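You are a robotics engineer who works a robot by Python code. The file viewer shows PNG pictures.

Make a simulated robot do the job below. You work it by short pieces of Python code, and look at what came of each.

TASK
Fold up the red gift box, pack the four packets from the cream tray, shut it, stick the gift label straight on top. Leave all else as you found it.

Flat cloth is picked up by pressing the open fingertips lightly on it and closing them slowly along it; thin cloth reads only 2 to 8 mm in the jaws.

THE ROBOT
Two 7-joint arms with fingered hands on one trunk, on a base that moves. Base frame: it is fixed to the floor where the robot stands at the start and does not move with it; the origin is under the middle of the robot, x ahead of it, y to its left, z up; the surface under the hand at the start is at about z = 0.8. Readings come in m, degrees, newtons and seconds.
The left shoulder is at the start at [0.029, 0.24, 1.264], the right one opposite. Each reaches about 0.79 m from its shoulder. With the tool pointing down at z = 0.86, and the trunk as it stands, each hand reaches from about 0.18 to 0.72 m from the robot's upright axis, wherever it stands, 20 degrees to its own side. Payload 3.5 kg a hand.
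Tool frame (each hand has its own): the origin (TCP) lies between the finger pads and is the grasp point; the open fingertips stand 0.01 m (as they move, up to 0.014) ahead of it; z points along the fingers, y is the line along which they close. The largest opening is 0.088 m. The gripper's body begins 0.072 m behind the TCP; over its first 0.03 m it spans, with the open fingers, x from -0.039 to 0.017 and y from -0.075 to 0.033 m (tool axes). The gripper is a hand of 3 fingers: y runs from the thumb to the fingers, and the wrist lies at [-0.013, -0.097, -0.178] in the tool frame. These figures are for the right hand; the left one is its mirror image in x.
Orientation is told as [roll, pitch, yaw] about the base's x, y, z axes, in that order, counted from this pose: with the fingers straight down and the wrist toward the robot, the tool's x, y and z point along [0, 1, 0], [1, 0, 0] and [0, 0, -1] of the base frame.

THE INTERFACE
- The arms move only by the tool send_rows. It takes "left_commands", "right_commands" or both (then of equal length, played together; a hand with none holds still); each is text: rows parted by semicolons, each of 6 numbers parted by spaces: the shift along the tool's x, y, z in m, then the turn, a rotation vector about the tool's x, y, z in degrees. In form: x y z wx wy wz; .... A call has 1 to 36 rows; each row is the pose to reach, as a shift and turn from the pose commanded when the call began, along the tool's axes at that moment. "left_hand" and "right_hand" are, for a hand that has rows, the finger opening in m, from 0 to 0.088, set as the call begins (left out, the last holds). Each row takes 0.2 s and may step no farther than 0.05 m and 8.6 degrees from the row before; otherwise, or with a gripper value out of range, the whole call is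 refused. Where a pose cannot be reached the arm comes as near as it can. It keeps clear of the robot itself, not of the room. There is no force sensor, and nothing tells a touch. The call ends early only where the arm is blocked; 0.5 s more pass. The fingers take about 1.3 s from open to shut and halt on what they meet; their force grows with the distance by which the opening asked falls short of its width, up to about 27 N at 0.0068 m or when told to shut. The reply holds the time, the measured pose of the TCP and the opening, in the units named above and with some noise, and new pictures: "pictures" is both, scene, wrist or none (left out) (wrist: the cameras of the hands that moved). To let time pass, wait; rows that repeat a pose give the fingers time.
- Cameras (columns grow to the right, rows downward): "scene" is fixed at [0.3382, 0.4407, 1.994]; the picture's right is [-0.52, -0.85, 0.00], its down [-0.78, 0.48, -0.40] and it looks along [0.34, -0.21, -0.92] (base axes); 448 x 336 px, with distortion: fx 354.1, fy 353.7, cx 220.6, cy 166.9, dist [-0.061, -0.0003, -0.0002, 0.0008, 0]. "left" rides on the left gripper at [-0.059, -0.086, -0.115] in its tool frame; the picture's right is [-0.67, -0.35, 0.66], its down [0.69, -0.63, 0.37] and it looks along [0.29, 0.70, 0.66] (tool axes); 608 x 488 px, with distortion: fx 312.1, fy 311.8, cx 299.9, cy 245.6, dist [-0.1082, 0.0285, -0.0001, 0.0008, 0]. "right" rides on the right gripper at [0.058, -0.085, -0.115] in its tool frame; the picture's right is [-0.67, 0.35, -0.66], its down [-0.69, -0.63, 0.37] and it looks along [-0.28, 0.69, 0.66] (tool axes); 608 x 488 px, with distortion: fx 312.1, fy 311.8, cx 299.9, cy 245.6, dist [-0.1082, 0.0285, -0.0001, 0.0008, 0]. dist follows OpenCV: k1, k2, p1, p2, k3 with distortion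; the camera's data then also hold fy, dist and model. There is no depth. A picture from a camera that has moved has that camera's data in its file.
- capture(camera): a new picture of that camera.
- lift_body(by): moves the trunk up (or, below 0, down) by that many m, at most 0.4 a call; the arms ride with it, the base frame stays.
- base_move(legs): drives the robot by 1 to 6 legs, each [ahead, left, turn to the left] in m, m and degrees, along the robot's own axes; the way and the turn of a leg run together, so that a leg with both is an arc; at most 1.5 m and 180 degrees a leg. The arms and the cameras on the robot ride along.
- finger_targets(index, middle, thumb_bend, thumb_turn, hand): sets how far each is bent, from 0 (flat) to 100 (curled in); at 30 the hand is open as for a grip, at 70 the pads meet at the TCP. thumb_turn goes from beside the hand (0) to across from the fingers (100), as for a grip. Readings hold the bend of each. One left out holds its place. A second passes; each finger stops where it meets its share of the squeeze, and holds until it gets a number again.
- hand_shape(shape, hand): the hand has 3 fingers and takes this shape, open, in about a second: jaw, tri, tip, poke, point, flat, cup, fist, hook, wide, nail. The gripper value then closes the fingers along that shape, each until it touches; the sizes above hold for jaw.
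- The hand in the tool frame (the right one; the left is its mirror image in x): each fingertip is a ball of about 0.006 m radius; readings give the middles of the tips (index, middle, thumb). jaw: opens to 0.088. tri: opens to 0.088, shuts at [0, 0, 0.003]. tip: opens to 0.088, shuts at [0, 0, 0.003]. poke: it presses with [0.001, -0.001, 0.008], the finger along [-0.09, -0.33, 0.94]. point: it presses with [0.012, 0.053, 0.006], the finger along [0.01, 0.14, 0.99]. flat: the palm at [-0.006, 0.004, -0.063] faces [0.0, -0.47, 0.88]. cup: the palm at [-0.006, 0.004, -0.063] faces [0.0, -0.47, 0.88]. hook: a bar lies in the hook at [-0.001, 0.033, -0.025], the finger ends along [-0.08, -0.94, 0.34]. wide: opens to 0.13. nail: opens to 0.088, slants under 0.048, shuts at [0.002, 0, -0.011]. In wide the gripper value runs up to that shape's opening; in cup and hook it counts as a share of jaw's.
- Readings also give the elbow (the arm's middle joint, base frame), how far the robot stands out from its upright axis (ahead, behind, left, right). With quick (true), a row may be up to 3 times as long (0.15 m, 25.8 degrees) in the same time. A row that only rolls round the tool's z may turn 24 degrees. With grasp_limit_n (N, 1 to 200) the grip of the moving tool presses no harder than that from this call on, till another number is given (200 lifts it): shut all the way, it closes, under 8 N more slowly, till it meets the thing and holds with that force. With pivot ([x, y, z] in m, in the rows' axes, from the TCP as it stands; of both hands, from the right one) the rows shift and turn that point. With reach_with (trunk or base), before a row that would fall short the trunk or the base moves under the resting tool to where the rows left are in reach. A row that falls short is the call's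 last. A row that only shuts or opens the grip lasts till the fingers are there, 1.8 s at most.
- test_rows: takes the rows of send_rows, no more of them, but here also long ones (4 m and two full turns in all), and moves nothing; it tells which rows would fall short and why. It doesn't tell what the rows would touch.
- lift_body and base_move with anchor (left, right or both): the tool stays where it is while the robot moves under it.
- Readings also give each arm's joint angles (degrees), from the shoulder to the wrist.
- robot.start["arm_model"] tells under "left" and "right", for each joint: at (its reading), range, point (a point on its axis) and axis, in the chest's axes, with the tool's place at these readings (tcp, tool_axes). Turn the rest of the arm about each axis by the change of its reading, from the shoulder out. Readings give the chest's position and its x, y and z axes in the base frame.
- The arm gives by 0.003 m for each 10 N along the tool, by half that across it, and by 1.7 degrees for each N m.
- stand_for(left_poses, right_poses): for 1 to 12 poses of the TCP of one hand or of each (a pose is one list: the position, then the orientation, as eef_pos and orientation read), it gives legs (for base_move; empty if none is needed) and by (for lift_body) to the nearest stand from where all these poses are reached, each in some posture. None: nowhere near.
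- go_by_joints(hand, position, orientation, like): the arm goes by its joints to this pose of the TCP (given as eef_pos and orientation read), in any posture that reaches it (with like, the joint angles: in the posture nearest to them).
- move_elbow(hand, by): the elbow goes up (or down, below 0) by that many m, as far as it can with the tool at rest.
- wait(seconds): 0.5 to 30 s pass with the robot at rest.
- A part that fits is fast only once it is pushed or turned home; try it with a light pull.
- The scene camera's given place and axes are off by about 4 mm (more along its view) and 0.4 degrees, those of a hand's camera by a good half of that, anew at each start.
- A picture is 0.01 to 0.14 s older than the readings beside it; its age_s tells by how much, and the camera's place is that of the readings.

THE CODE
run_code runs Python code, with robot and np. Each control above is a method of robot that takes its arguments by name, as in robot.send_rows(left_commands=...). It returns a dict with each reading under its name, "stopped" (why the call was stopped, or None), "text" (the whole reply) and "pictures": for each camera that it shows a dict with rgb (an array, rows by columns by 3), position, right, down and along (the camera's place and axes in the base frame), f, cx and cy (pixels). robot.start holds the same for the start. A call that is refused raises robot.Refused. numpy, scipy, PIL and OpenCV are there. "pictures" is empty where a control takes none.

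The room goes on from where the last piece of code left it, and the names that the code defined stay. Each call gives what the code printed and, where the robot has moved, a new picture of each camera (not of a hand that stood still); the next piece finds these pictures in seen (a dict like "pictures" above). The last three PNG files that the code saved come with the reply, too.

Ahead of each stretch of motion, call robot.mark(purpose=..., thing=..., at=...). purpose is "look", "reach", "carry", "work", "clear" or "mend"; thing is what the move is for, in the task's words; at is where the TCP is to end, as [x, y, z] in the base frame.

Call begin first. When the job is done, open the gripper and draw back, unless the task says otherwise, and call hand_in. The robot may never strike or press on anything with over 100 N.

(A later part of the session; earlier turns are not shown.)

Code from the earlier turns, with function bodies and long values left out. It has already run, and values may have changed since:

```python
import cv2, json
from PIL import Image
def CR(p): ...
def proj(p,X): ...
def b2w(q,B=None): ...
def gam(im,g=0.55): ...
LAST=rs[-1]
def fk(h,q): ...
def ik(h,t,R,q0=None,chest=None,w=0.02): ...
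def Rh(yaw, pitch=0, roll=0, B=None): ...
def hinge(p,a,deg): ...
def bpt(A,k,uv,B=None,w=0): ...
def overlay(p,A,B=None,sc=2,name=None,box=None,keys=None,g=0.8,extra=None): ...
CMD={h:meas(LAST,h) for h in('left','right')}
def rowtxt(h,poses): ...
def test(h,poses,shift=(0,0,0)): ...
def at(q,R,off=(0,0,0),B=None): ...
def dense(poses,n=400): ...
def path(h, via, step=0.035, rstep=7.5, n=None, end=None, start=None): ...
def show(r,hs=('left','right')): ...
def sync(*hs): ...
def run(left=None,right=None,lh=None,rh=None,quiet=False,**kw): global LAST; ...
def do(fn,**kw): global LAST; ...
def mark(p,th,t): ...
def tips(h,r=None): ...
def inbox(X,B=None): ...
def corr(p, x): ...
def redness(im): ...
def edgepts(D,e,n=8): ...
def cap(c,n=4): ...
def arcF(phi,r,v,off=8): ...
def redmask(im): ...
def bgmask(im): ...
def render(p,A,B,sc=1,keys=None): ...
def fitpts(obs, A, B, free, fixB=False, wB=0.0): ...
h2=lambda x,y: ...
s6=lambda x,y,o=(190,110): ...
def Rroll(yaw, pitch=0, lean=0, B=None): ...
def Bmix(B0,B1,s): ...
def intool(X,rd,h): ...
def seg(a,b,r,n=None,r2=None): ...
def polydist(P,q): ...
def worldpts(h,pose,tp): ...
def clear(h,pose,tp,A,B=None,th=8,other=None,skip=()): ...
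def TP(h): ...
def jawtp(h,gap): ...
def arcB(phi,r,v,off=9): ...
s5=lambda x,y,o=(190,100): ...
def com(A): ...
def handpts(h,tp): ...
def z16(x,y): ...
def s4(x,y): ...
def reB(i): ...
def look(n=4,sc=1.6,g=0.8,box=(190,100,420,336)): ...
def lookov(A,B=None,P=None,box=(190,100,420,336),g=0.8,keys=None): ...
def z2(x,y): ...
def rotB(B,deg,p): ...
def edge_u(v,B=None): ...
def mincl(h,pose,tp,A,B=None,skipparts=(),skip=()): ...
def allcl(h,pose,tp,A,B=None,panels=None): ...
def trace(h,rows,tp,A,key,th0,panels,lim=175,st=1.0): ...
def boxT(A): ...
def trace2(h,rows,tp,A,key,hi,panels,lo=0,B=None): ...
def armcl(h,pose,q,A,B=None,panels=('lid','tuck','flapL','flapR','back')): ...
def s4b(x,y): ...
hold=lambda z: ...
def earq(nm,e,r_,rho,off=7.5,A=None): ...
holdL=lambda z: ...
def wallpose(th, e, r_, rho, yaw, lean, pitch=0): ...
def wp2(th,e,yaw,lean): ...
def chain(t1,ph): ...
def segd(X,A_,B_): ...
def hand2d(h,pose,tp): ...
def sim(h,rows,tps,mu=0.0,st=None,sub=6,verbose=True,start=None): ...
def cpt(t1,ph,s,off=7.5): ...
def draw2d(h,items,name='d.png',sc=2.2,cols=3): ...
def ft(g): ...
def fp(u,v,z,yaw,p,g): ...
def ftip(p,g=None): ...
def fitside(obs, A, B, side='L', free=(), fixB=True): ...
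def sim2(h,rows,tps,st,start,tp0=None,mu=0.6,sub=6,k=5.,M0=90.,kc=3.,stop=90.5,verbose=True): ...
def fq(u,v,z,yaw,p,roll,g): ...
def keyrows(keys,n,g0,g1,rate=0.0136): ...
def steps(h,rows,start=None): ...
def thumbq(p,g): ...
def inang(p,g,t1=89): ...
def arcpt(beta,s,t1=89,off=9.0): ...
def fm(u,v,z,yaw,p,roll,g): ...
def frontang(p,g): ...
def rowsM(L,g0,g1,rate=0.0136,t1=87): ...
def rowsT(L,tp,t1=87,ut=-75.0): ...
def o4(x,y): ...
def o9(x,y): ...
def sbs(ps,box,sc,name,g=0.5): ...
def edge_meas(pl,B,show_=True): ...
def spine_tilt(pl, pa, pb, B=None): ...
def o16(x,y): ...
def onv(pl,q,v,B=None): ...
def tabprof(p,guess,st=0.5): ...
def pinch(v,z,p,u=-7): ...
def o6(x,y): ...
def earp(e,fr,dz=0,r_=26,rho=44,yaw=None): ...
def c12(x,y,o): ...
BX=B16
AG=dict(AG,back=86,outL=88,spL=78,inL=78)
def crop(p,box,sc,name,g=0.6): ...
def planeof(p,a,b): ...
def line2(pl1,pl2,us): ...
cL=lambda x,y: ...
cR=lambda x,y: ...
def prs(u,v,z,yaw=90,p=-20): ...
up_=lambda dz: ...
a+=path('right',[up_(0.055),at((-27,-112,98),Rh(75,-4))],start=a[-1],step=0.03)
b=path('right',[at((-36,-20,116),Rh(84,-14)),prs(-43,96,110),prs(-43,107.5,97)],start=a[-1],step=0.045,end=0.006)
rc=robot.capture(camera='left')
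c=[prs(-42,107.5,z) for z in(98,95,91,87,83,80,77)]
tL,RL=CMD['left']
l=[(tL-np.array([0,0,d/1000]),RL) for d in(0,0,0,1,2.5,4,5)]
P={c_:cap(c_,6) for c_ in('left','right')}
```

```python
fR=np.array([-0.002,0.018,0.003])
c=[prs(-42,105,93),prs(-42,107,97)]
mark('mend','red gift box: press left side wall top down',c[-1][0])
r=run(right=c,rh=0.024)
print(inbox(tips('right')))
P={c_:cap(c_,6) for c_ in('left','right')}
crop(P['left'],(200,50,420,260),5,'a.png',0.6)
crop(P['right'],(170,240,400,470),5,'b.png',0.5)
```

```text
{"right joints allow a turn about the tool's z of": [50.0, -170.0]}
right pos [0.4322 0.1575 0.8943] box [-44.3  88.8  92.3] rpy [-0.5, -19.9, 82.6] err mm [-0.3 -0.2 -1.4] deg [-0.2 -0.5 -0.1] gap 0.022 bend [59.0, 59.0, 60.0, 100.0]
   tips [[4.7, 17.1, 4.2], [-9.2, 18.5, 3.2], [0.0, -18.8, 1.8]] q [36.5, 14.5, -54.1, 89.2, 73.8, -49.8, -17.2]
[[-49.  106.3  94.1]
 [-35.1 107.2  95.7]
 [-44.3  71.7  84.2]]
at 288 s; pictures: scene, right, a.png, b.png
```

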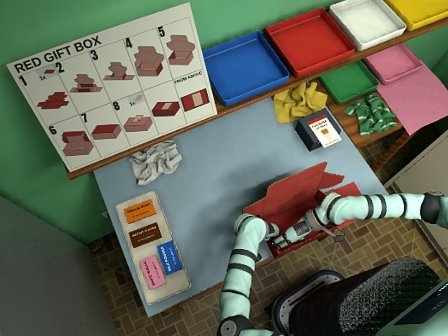

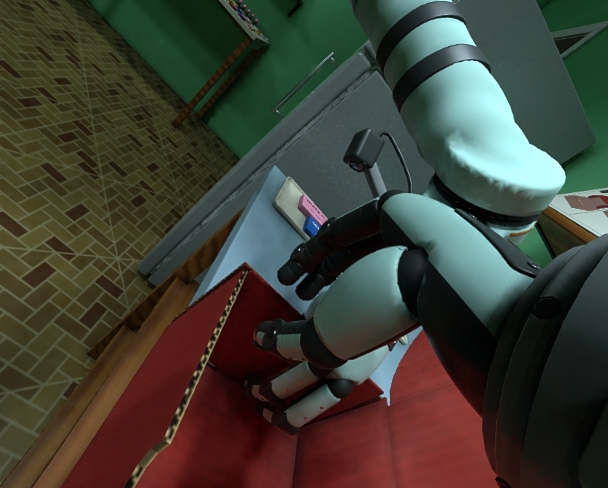

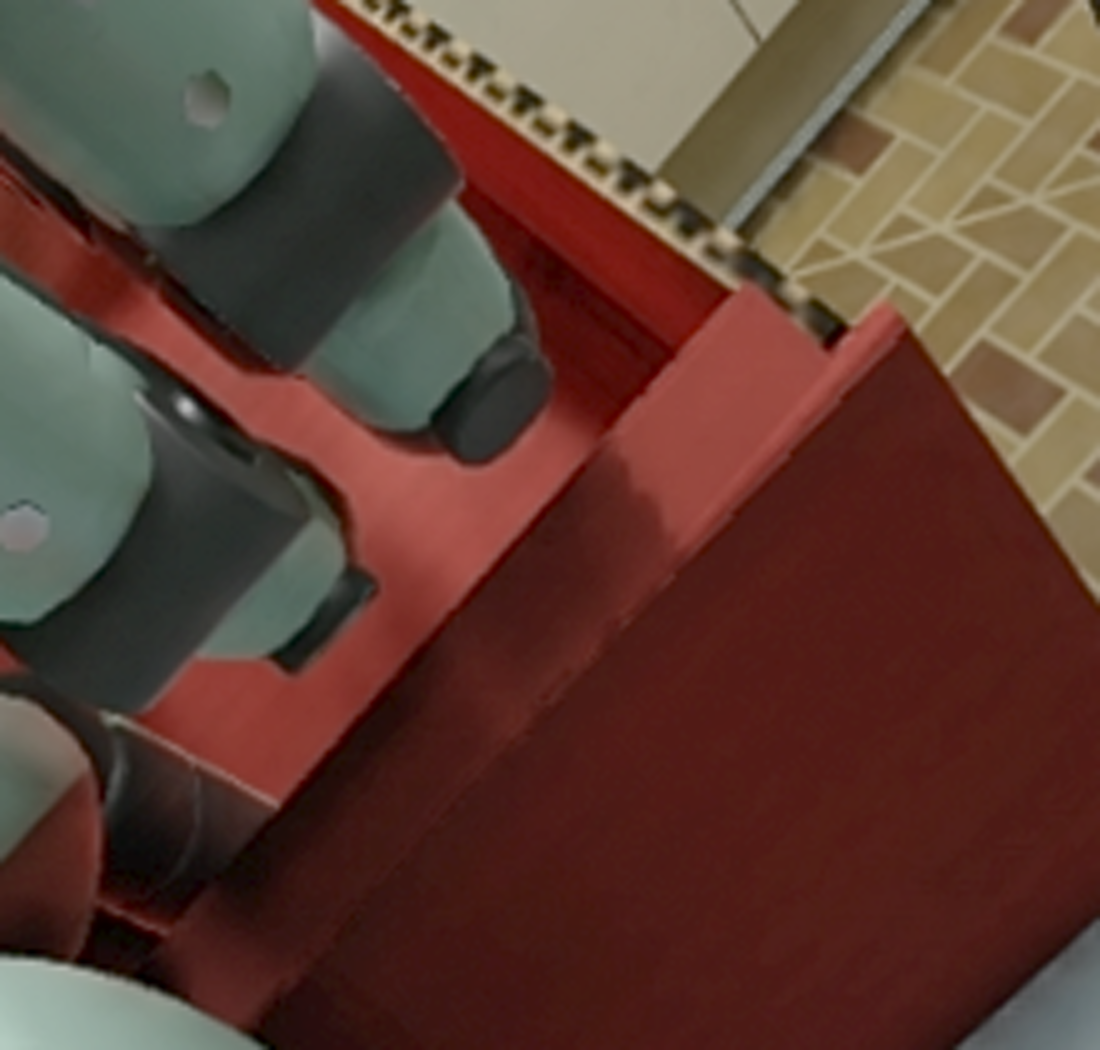

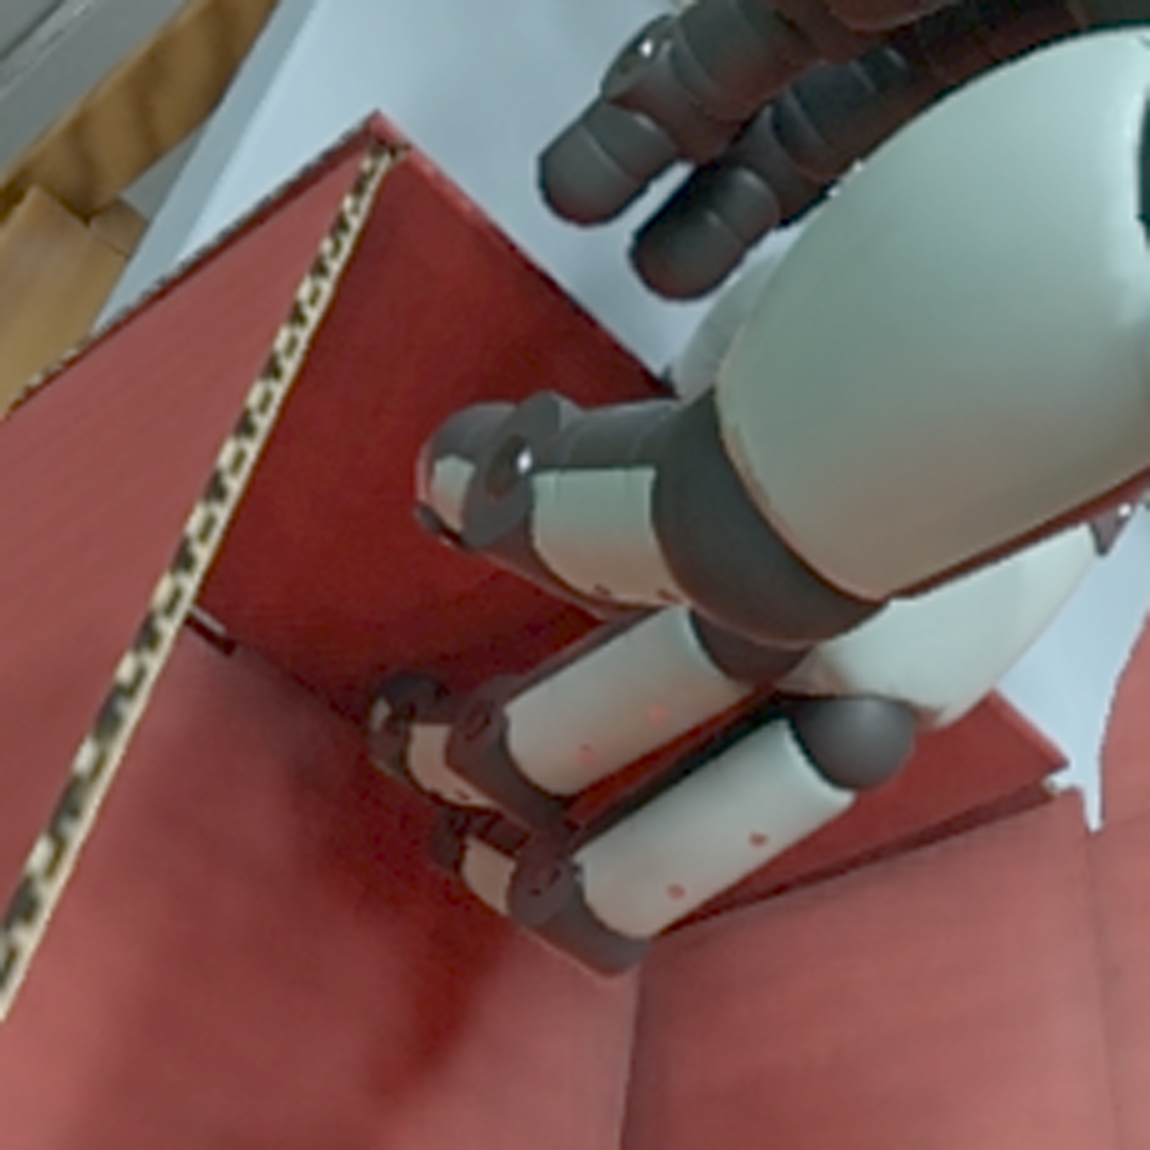

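```python
cL=lambda x,y:((x+0.5)/5-0.5+200,(y+0.5)/5-0.5+50)
cR=lambda x,y:((x+0.5)/5-0.5+170,(y+0.5)/5-0.5+240)
pr=planeof(P['right'],cR(407,148),cR(1060,765))
print(line2(planeof(P['left'],cL(748,285),cL(165,935)),planeof(P['right'],cR(400,152),cR(1055,770)),[-60,-40,0,40,60]))
print(line2(planeof(P['left'],cL(908,336),cL(250,1030)),planeof(P['right'],cR(378,113),cR(1068,760)),[-60,-40,0,40,60]))
T=tips('right')
for X in T: 
    a_=proj(P['left'],X)[0];b_=proj(P['right'],X)[0];print((a_-[200,50])*5,(b_-[170,240])*5)
print(LAST['text'])
```

```text
[[-60.  108.5  79.6]
 [-40.  108.1  79.5]
 [ -0.  107.3  79.4]
 [ 40.  106.4  79.3]
 [ 60.  106.   79.2]]
[[-60.  116.9  75.9]
 [-40.  116.6  75.9]
 [  0.  115.8  76. ]
 [ 40.  115.1  76.1]
 [ 60.  114.7  76.2]]
[ 406.5358 1156.5358] [564.5403 214.5403]
[234.1196 984.1196] [660.7548 310.7548]
[ 253.8439 1003.8439] [467.7359 117.7359]
clock: 287.8
left_eef_pos: [0.4848, 0.1817, 0.8245]
left_orientation: [0.1, 9.6, -97.6]
left_finger_gap: 0.0137
left_shape: jaw
left_bend: [62.0, 61.0, 73.0, 100.0]
left_fingertips: [[-0.0044, 0.0162, 0.0024], [0.0092, 0.0169, 0.0014], [-0.0019, -0.0002, -0.0003]]
left_joint angles: [43.5, 41.2, -59.8, 82.4, 102.3, -71.3, -41.3]
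left_elbow: [0.2938, 0.4229, 1.1019]
right_eef_pos: [0.4322, 0.1575, 0.8943]
right_orientation: [-0.5, -19.9, 82.6]
right_finger_gap: 0.022
right_shape: jaw
right_bend: [59.0, 59.0, 60.0, 100.0]
right_fingertips: [[0.0047, 0.0171, 0.0042], [-0.0092, 0.0185, 0.0032], [0.0, -0.0188, 0.0018]]
right_joint angles: [36.5, 14.5, -54.1, 89.2, 73.8, -49.8, -17.2]
right_elbow: [0.2743, -0.2402, 1.0297]
right joints allow a turn about the tool's z of: [50.0, -170.0]
trunk travel left (down, up): [-0.338, 0.116]
robot x, y, heading: [0.0592, 0.0289, 0.0]
stands out: [0.505, 0.259, 0.467, 0.339]
chest position: [0.041, 0.0314, 1.2633]
chest axes: [[0.9992, 0.0, -0.0391], [0.0, 1.0, -0.0009], [0.0391, 0.0009, 0.9992]]
at 288 s; pictures: none, as the robot has not moved
```

```python
for X in T: 
    a_=np.array(proj(P['left'],X));b_=np.array(proj(P['right'],X));print(((a_-[200,50]+0.5)*5).round(),((b_-[170,240]+0.5)*5).round())
```

```text
[409. 329.] [567. 170.]
[237. 519.] [663. 240.]
[256. 259.] [470. 460.]
at 288 s; pictures: none, as the robot has not moved
```

```python
c=[prs(-41,108.3,z) for z in(91,86,82,78,75,73)]
tL,RL=CMD['left']
l=[(tL-np.array([0,0,d/1000]),RL) for d in(0,0,1,2,3,3)]
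mark('work','red gift box: press left side wall top down',c[-1][0])
r=run(right=c,left=l)
print(inbox(tips('right')),inbox(tips('left')))
P0=P
P={c_:cap(c_,6) for c_ in('left','right')}
crop(P['left'],(200,50,420,260),5,'a.png',0.6)
crop(P['right'],(170,240,400,470),5,'b.png',0.5)
```

```text
{"left joints allow a turn about the tool's z of": [140.0, -80.0], "right joints allow a turn about the tool's z of": [50.0, -130.0]}
left pos [0.4847 0.1791 0.8238] box [  4.9 117.   21.8] rpy [0.4, 9.7, -97.4] err mm [ 1.8 -1.4  3.2] deg [-0.3 -0.4  0. ] gap 0.0129 bend [62.0, 61.0, 73.0, 100.0]
   tips [[-6.8, 15.5, 1.8], [9.8, 16.9, 1.4], [-0.7, -0.2, 1.2]] q [43.4, 40.9, -59.7, 81.7, 102.2, -71.1, -41.7]
right pos [0.4338 0.1618 0.8816] box [-43.3  93.2  79.6] rpy [-0.5, -21.2, 82.7] err mm [0.1 2.9 9.9] deg [ 1.1 -0.6 -0. ] gap 0.0252 bend [57.0, 57.0, 59.0, 100.0]
   tips [[4.9, 20.1, 4.0], [-8.8, 19.5, 3.5], [0.0, -18.8, 1.8]] q [35.8, 13.4, -54.5, 85.5, 75.8, -46.4, -23.0]
[[-48.2 113.4  83.1]
 [-34.5 112.7  83.5]
 [-43.2  76.4  71.1]] [[ -1.8 102.   17.4]
 [ 14.8 100.6  17.6]
 [  4.3 117.4  20.6]]
at 289 s; pictures: scene, right, a.png, b.png
```

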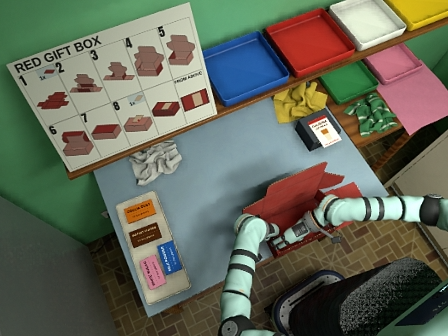

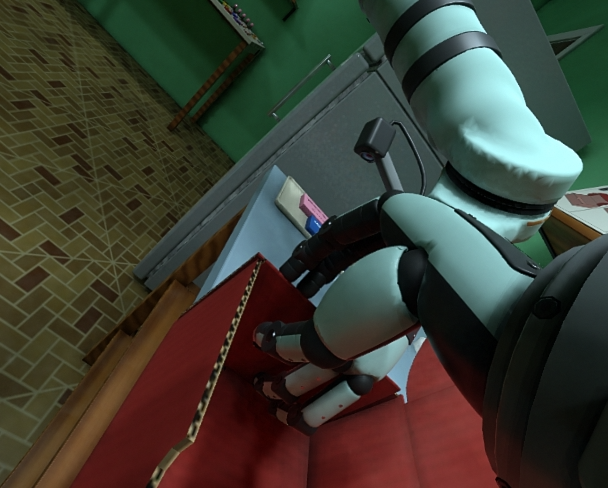

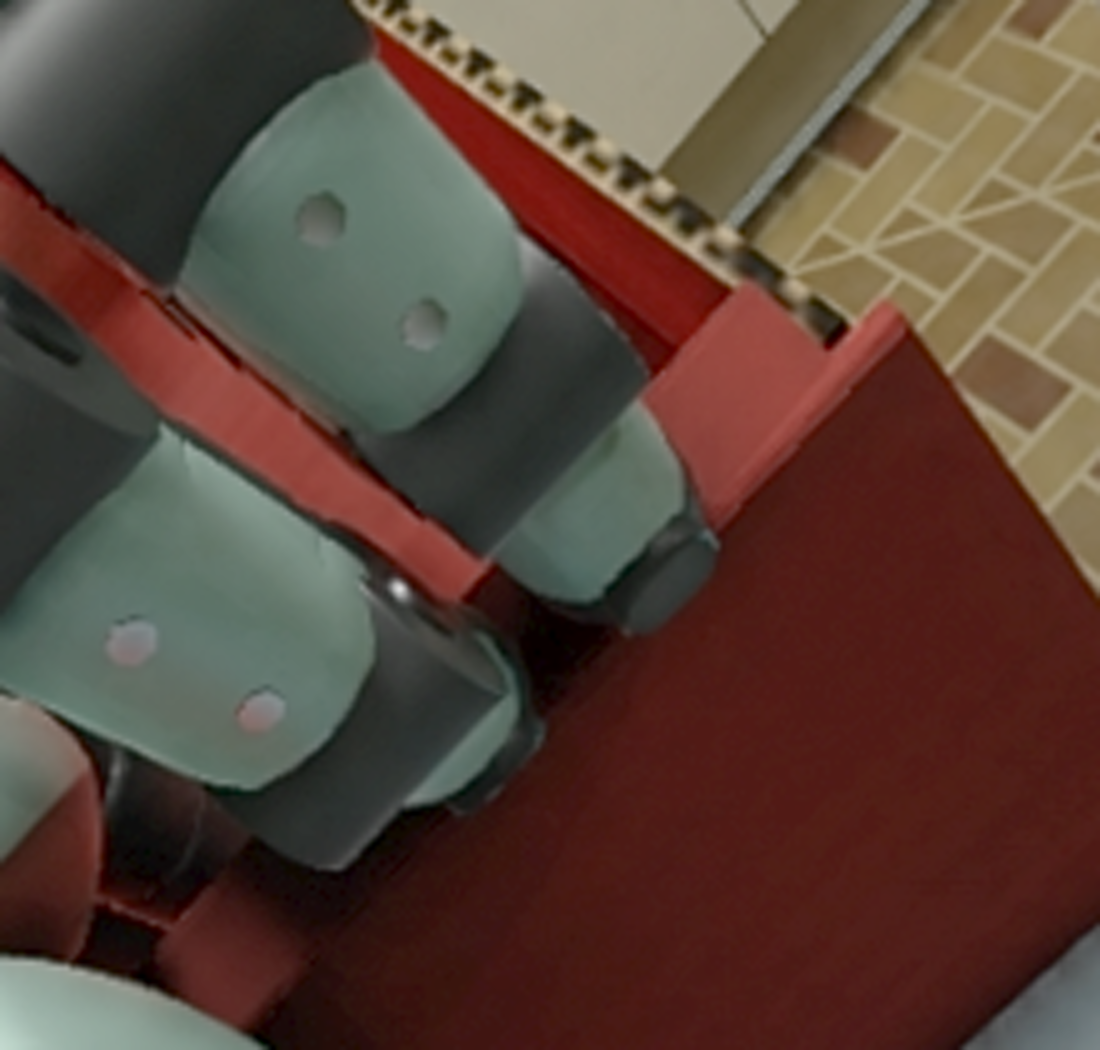

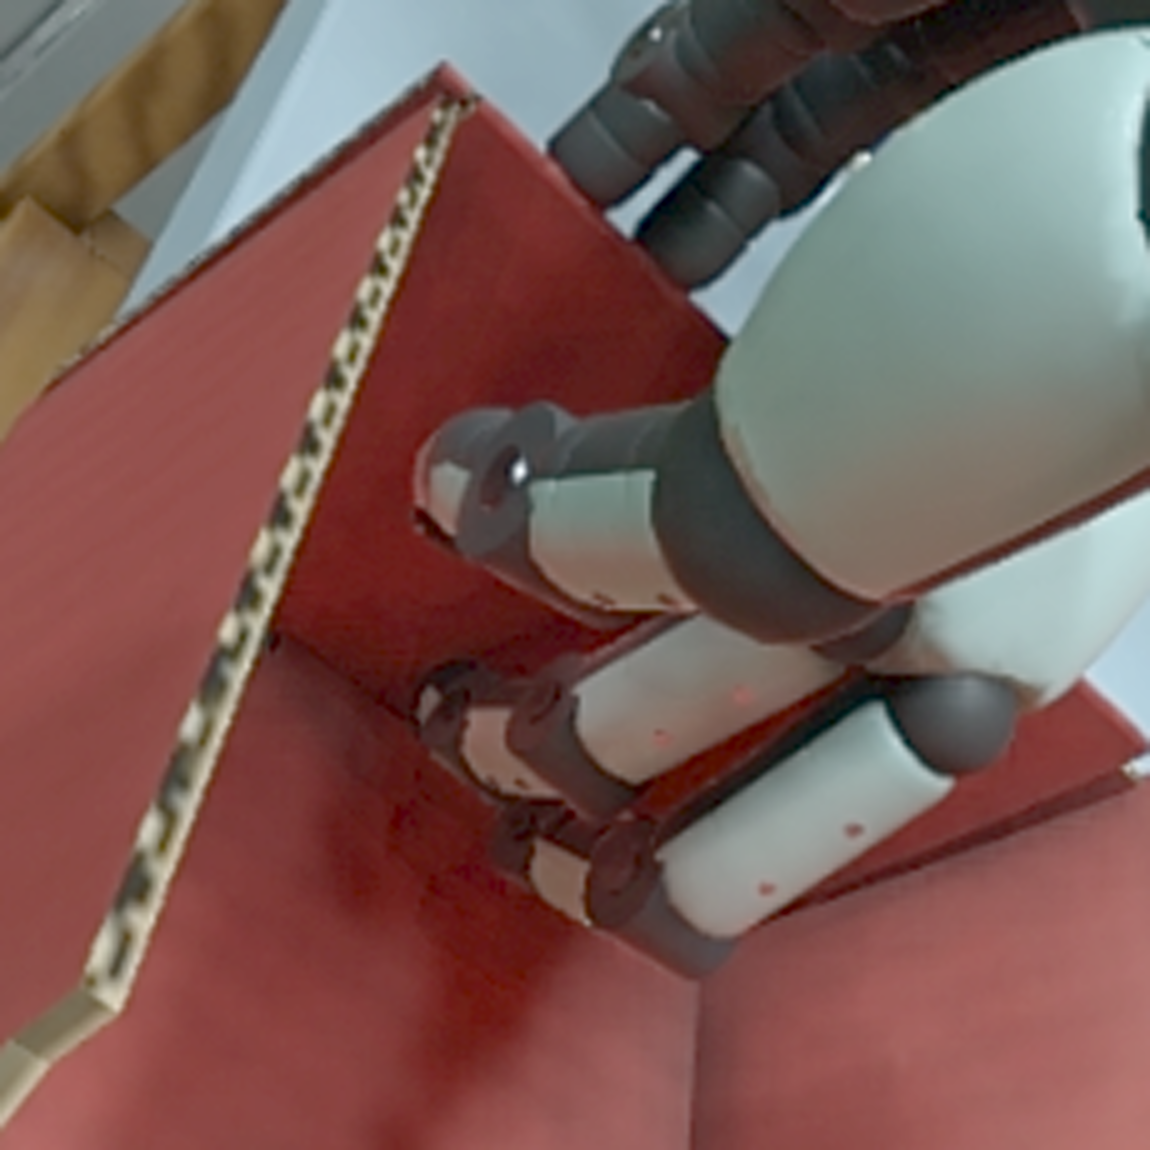

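```python
c=[prs(-41,v,z) for v,z in[(107,72),(105.7,71),(104.5,70.3),(103.5,69.8),(102.7,69.5),(102,69.5),(102,69.5)]]
mark('work','red gift box: press left side wall top down',c[-1][0])
r=run(right=c)
show(r,['left'])
print(inbox(tips('right')),inbox(tips('left')))
P={c_:cap(c_,4) for c_ in('left','right')}
crop(P['left'],(200,50,420,260),5,'a.png',0.6)
crop(P['right'],(170,240,400,470),5,'b.png',0.5)
```

```text
{"right joints allow a turn about the tool's z of": [50.0, -130.0]}
right pos [0.4327 0.1588 0.8811] box [-44.   90.1  79.1] rpy [-0.6, -21.7, 82.7] err mm [-0.2  6.1 12.9] deg [ 1.6 -0.8 -0. ] gap 0.0254 bend [56.0, 55.0, 59.0, 100.0]
   tips [[5.3, 21.3, 4.0], [-8.7, 22.9, 4.4], [0.0, -18.8, 1.8]] q [35.1, 14.2, -54.3, 86.5, 76.1, -45.9, -23.6]
left pos [0.4846 0.1791 0.8236] box [  4.8 117.   21.6] rpy [0.4, 9.6, -97.4] err mm [ 1.7 -1.4  3. ] deg [-0.4 -0.3  0. ] gap 0.0129 bend [62.0, 61.0, 73.0, 100.0]
   tips [[-6.8, 15.5, 1.8], [9.8, 16.9, 1.4], [-1.4, 0.0, 0.4]] q [43.5, 40.9, -59.8, 81.9, 102.2, -71.1, -41.5]
[[-49.3 111.4  83.2]
 [-35.3 113.   83.6]
 [-43.9  73.3  70.5]] [[ -1.9 102.   17.2]
 [ 14.7 100.6  17.5]
 [  3.4 117.1  21.2]]
at 291 s; pictures: scene, a.png, b.png
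```

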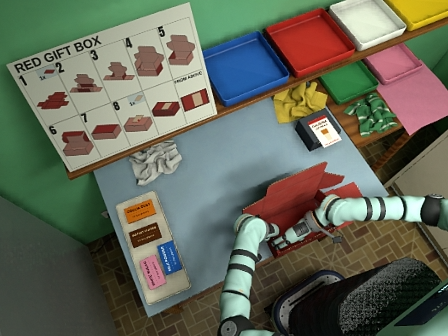

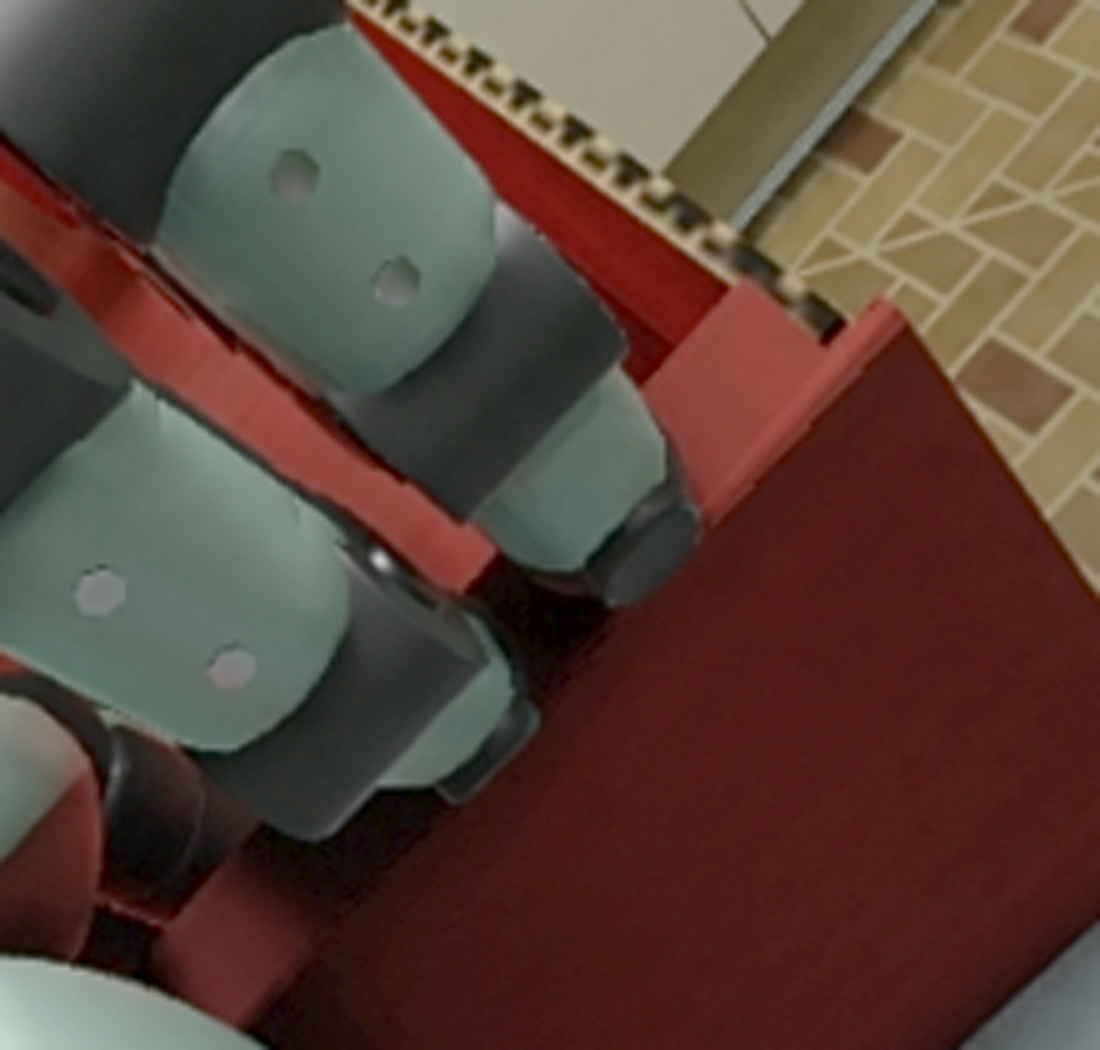

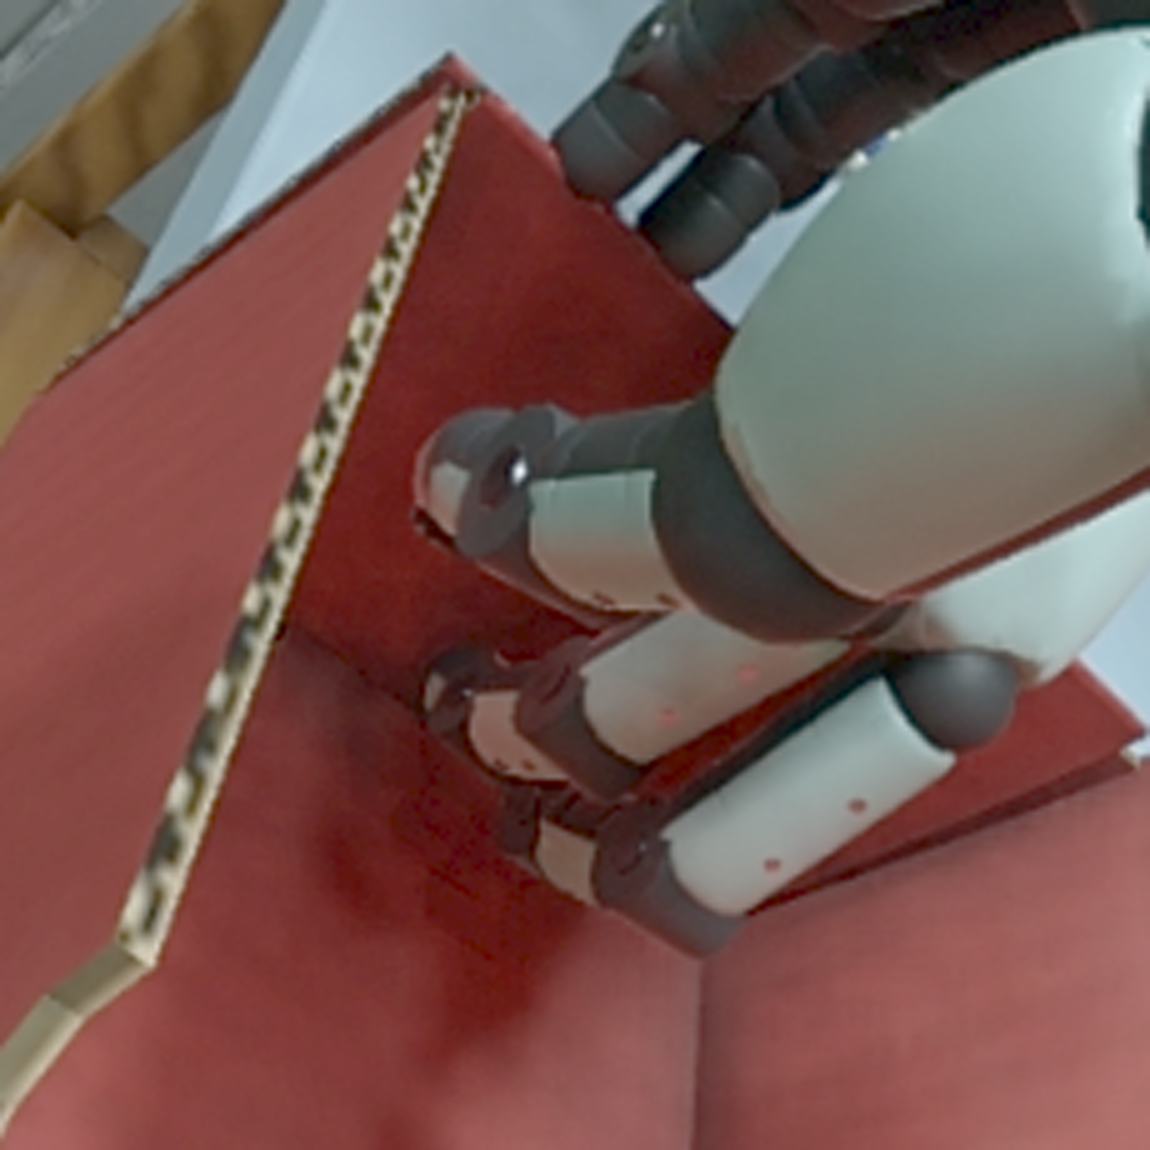

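```python
c=[prs(-41,v,z) for v,z in[(106,77),(109,86),(107,91),(105,90),(105,86.5),(103.2,82.5),(101.3,78.5),(99.4,74.5),(97.5,70.5),(97.5,70.5)]]
mark('work','red gift box: press left side wall top down',c[-1][0])
r=run(right=c)
show(r,['left'])
print(inbox(tips('right')),inbox(tips('left')))
P={c_:cap(c_,4) for c_ in('left','right')}
crop(P['left'],(200,50,420,260),5,'a.png',0.6)
crop(P['right'],(170,240,400,470),5,'b.png',0.5)
```

```text
{"right joints allow a turn about the tool's z of": [50.0, -170.0]}
right pos [0.4303 0.1475 0.8825] box [-44.9  78.6  80.5] rpy [-0.6, -21.6, 82.7] err mm [-2.  -0.7 13.3] deg [ 1.5 -0.8 -0. ] gap 0.025 bend [54.0, 60.0, 59.0, 100.0]
   tips [[6.0, 23.3, 4.7], [-8.5, 18.1, 2.9], [0.0, -18.8, 1.8]] q [34.9, 15.5, -54.5, 87.6, 76.6, -46.2, -23.3]
left pos [0.4838 0.1787 0.8227] box [  4.1 116.5  20.7] rpy [0.3, 9.9, -97.4] err mm [ 0.9 -1.8  2.1] deg [-0.1 -0.3  0. ] gap 0.013 bend [61.0, 62.0, 72.0, 100.0]
   tips [[-5.3, 17.0, 1.4], [9.8, 16.2, 1.1], [-1.4, -0.4, 1.4]] q [43.5, 40.7, -59.9, 81.6, 102.1, -71.1, -41.5]
[[-50.9 102.   84.6]
 [-36.4  96.5  84.5]
 [-44.8  61.8  71.9]] [[ -1.2 100.   16.4]
 [ 13.9 100.7  16.9]
 [  2.7 117.1  19.4]]
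at 294 s; pictures: scene, right, a.png, b.png
```

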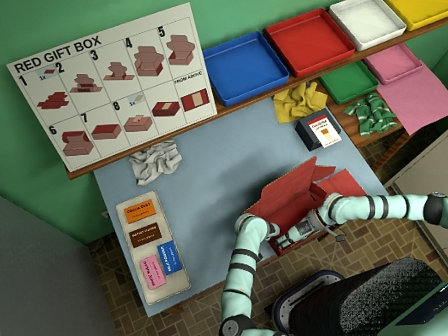

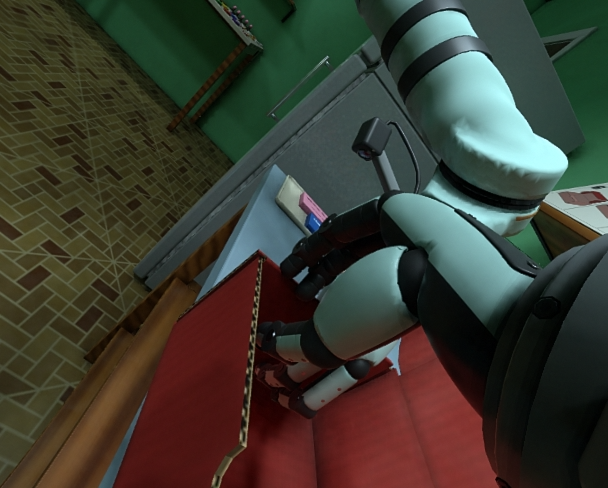

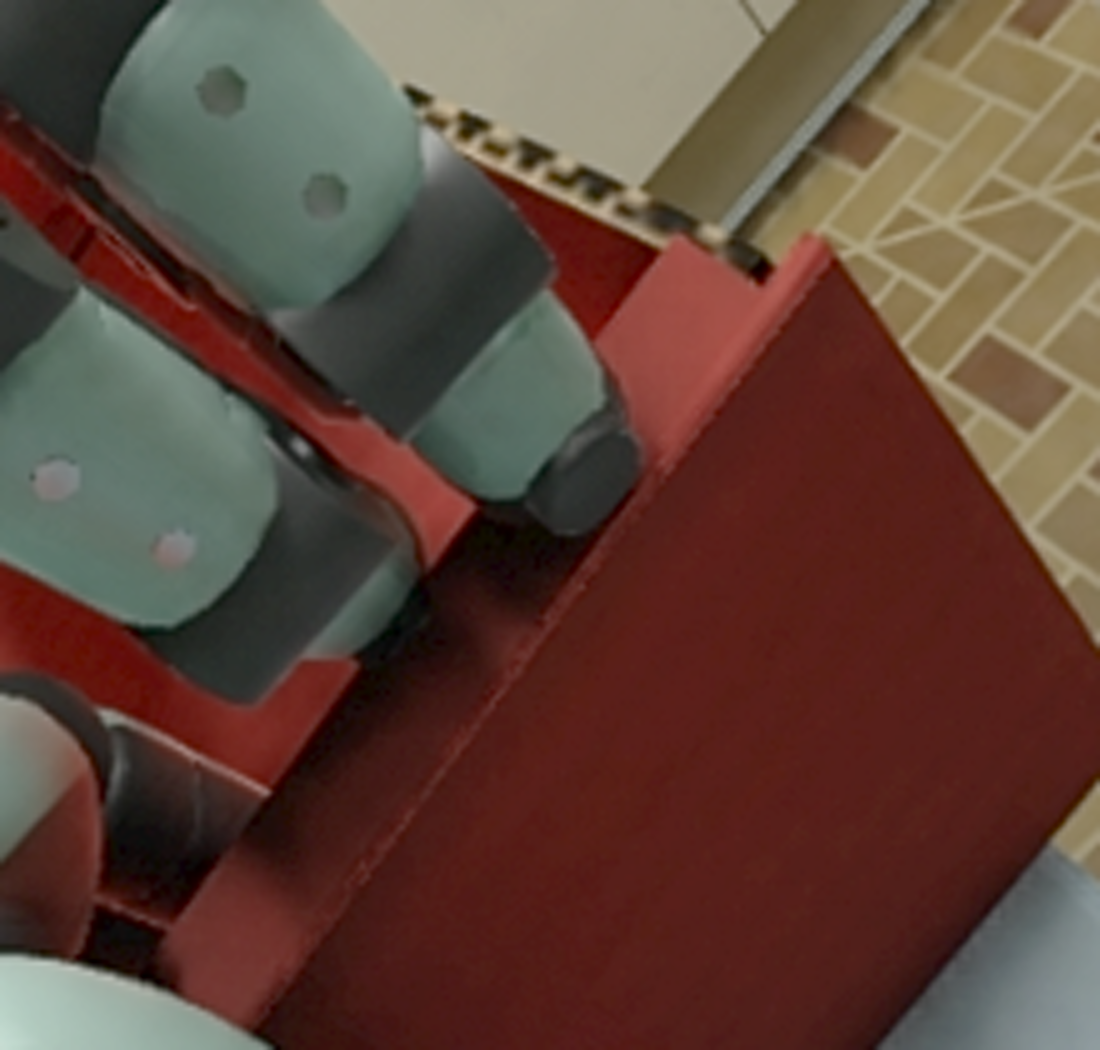

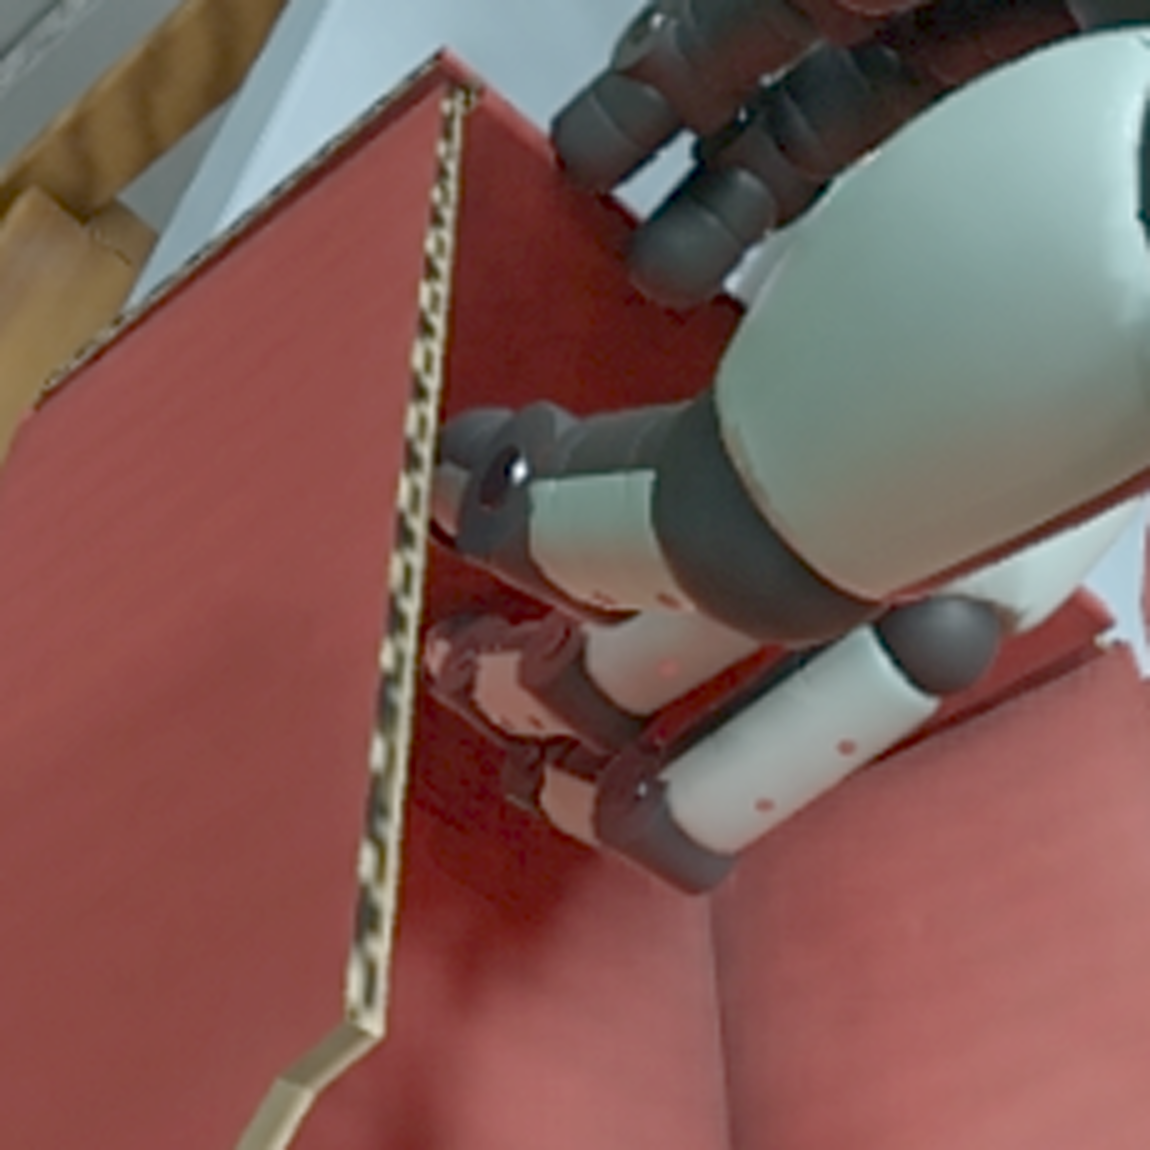

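```python
Bt=dict(BX);a=np.radians(10)
piv=b2w([0.005,0.110,0])[:2]
Bt['a']=BX['a']+a;Bt['c']=piv+np.array([[np.cos(a),-np.sin(a)],[np.sin(a),np.cos(a)]])@(BX['c']-piv)
AG=dict(AG,outL=89,spL=80,inL=100,efL=90,ebL=90,front=90)
P=lookov(AG,Bt)
```

```text
at 294 s; pictures: s.png, l.png, r.png
```

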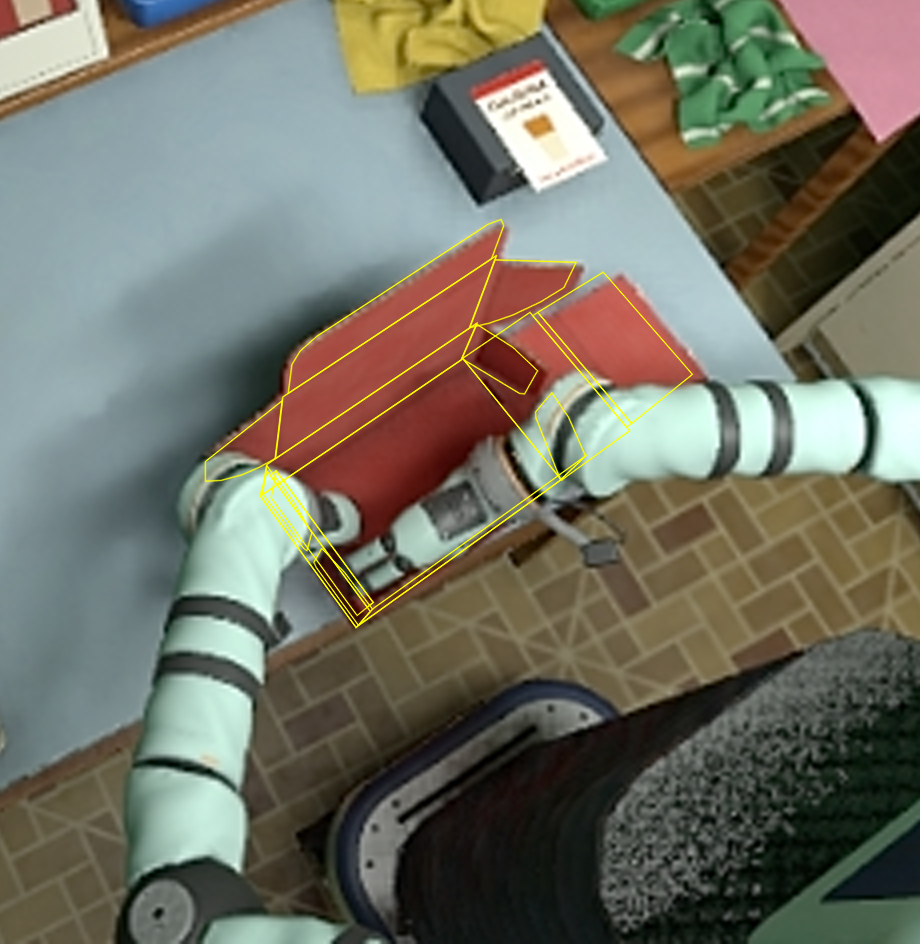

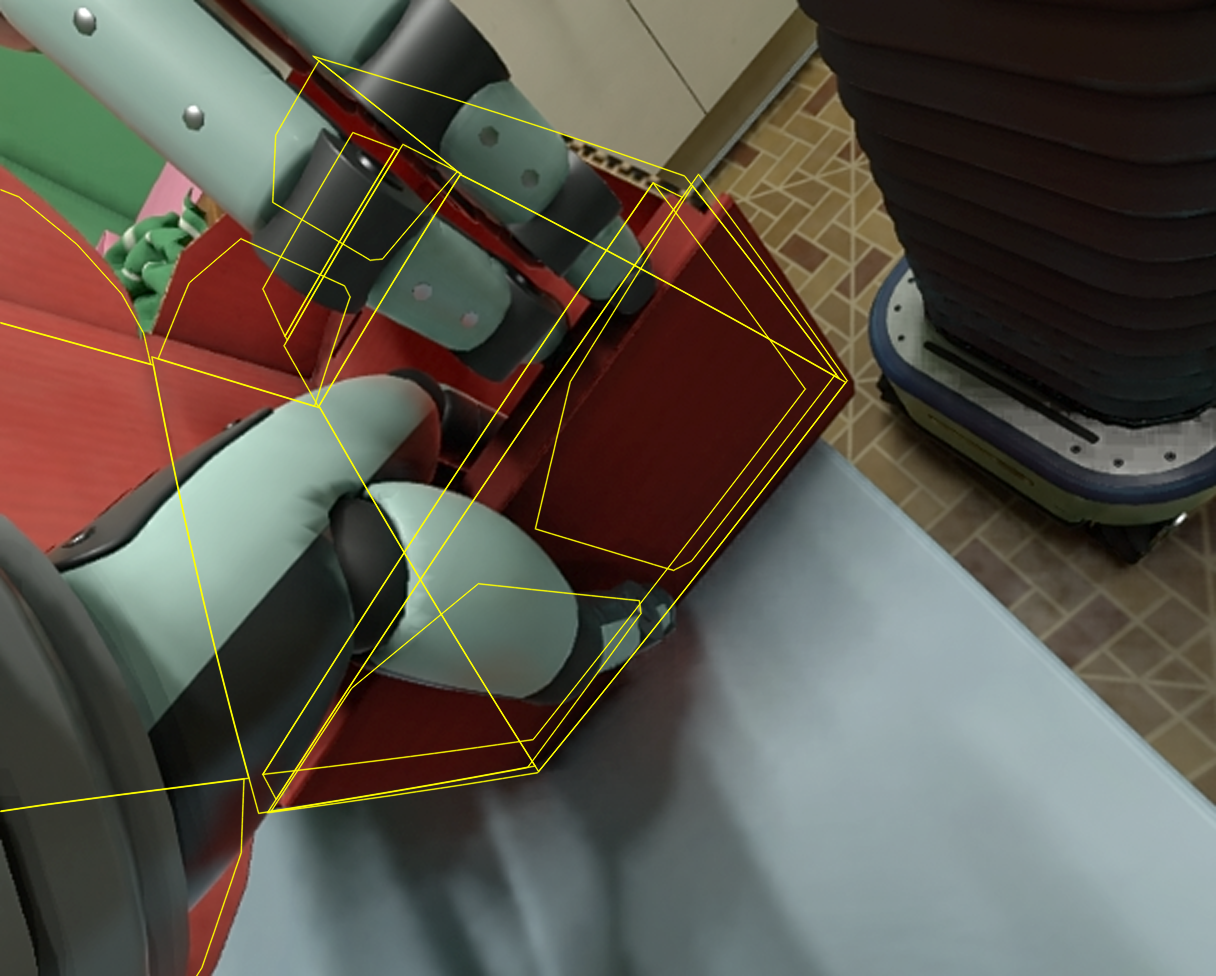

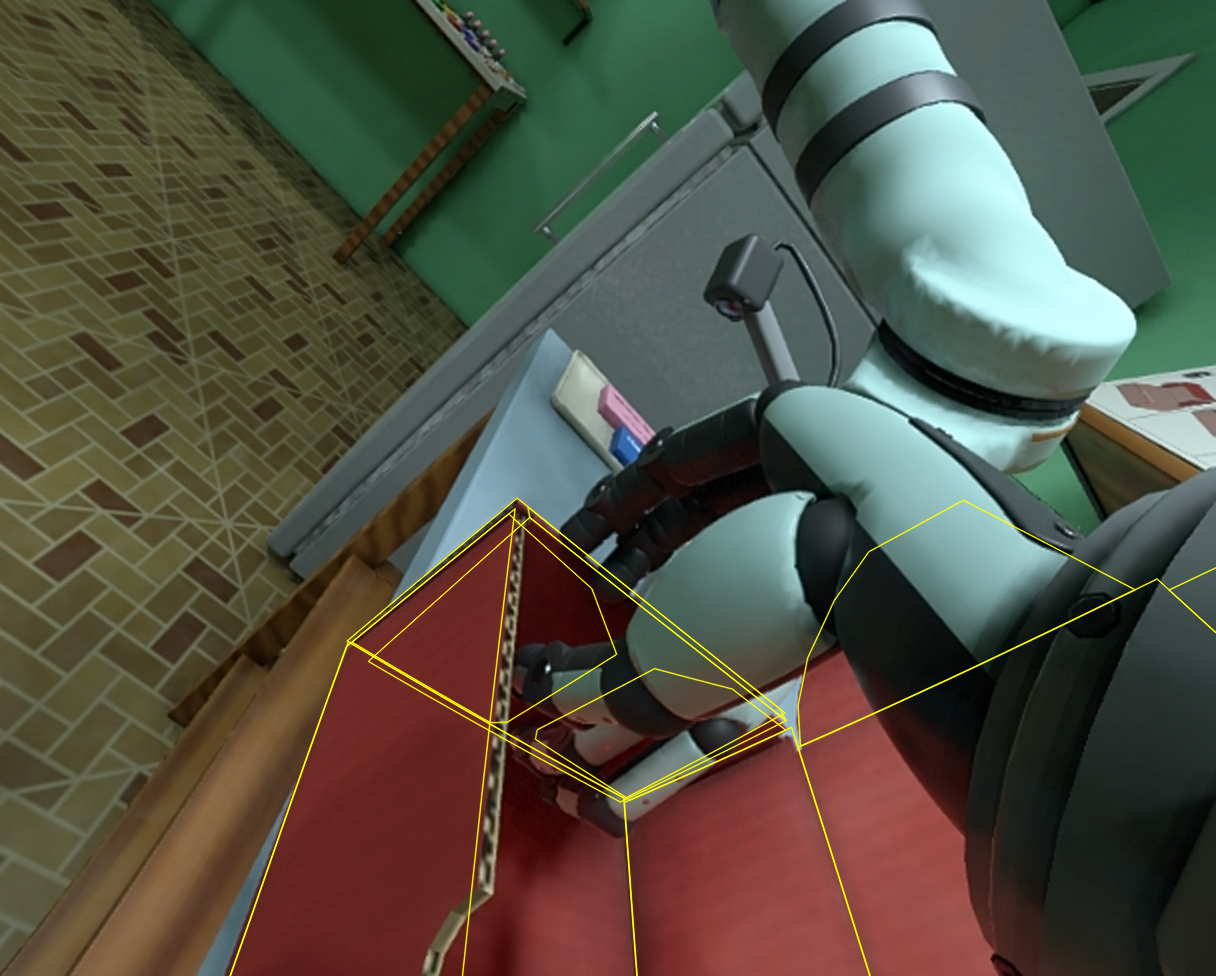

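```python
P={c_:cap(c_,10) for c_ in('left','right')}
def cr(p,c,h,sc,g=0.55):
    x,y=c;im=gam(p['rgb'],g)[y-h:y+h,x-h:x+h];return cv2.resize(im,None,fx=sc,fy=sc,interpolation=cv2.INTER_LANCZOS4)
Image.fromarray(np.hstack([cr(P0['left'],(363,115),25,12),cr(P['left'],(350,104),25,12)])).save('a.png')
Image.fromarray(np.hstack([cr(P0['right'],(248,270),15,20),cr(P['right'],(262,258),15,20)])).save('b.png')
Image.fromarray(np.hstack([cr(P0['right'],(380,394),15,20),cr(P['right'],(390,366),15,20)])).save('c.png')
```

```text
at 294 s; pictures: a.png, b.png, c.png
```

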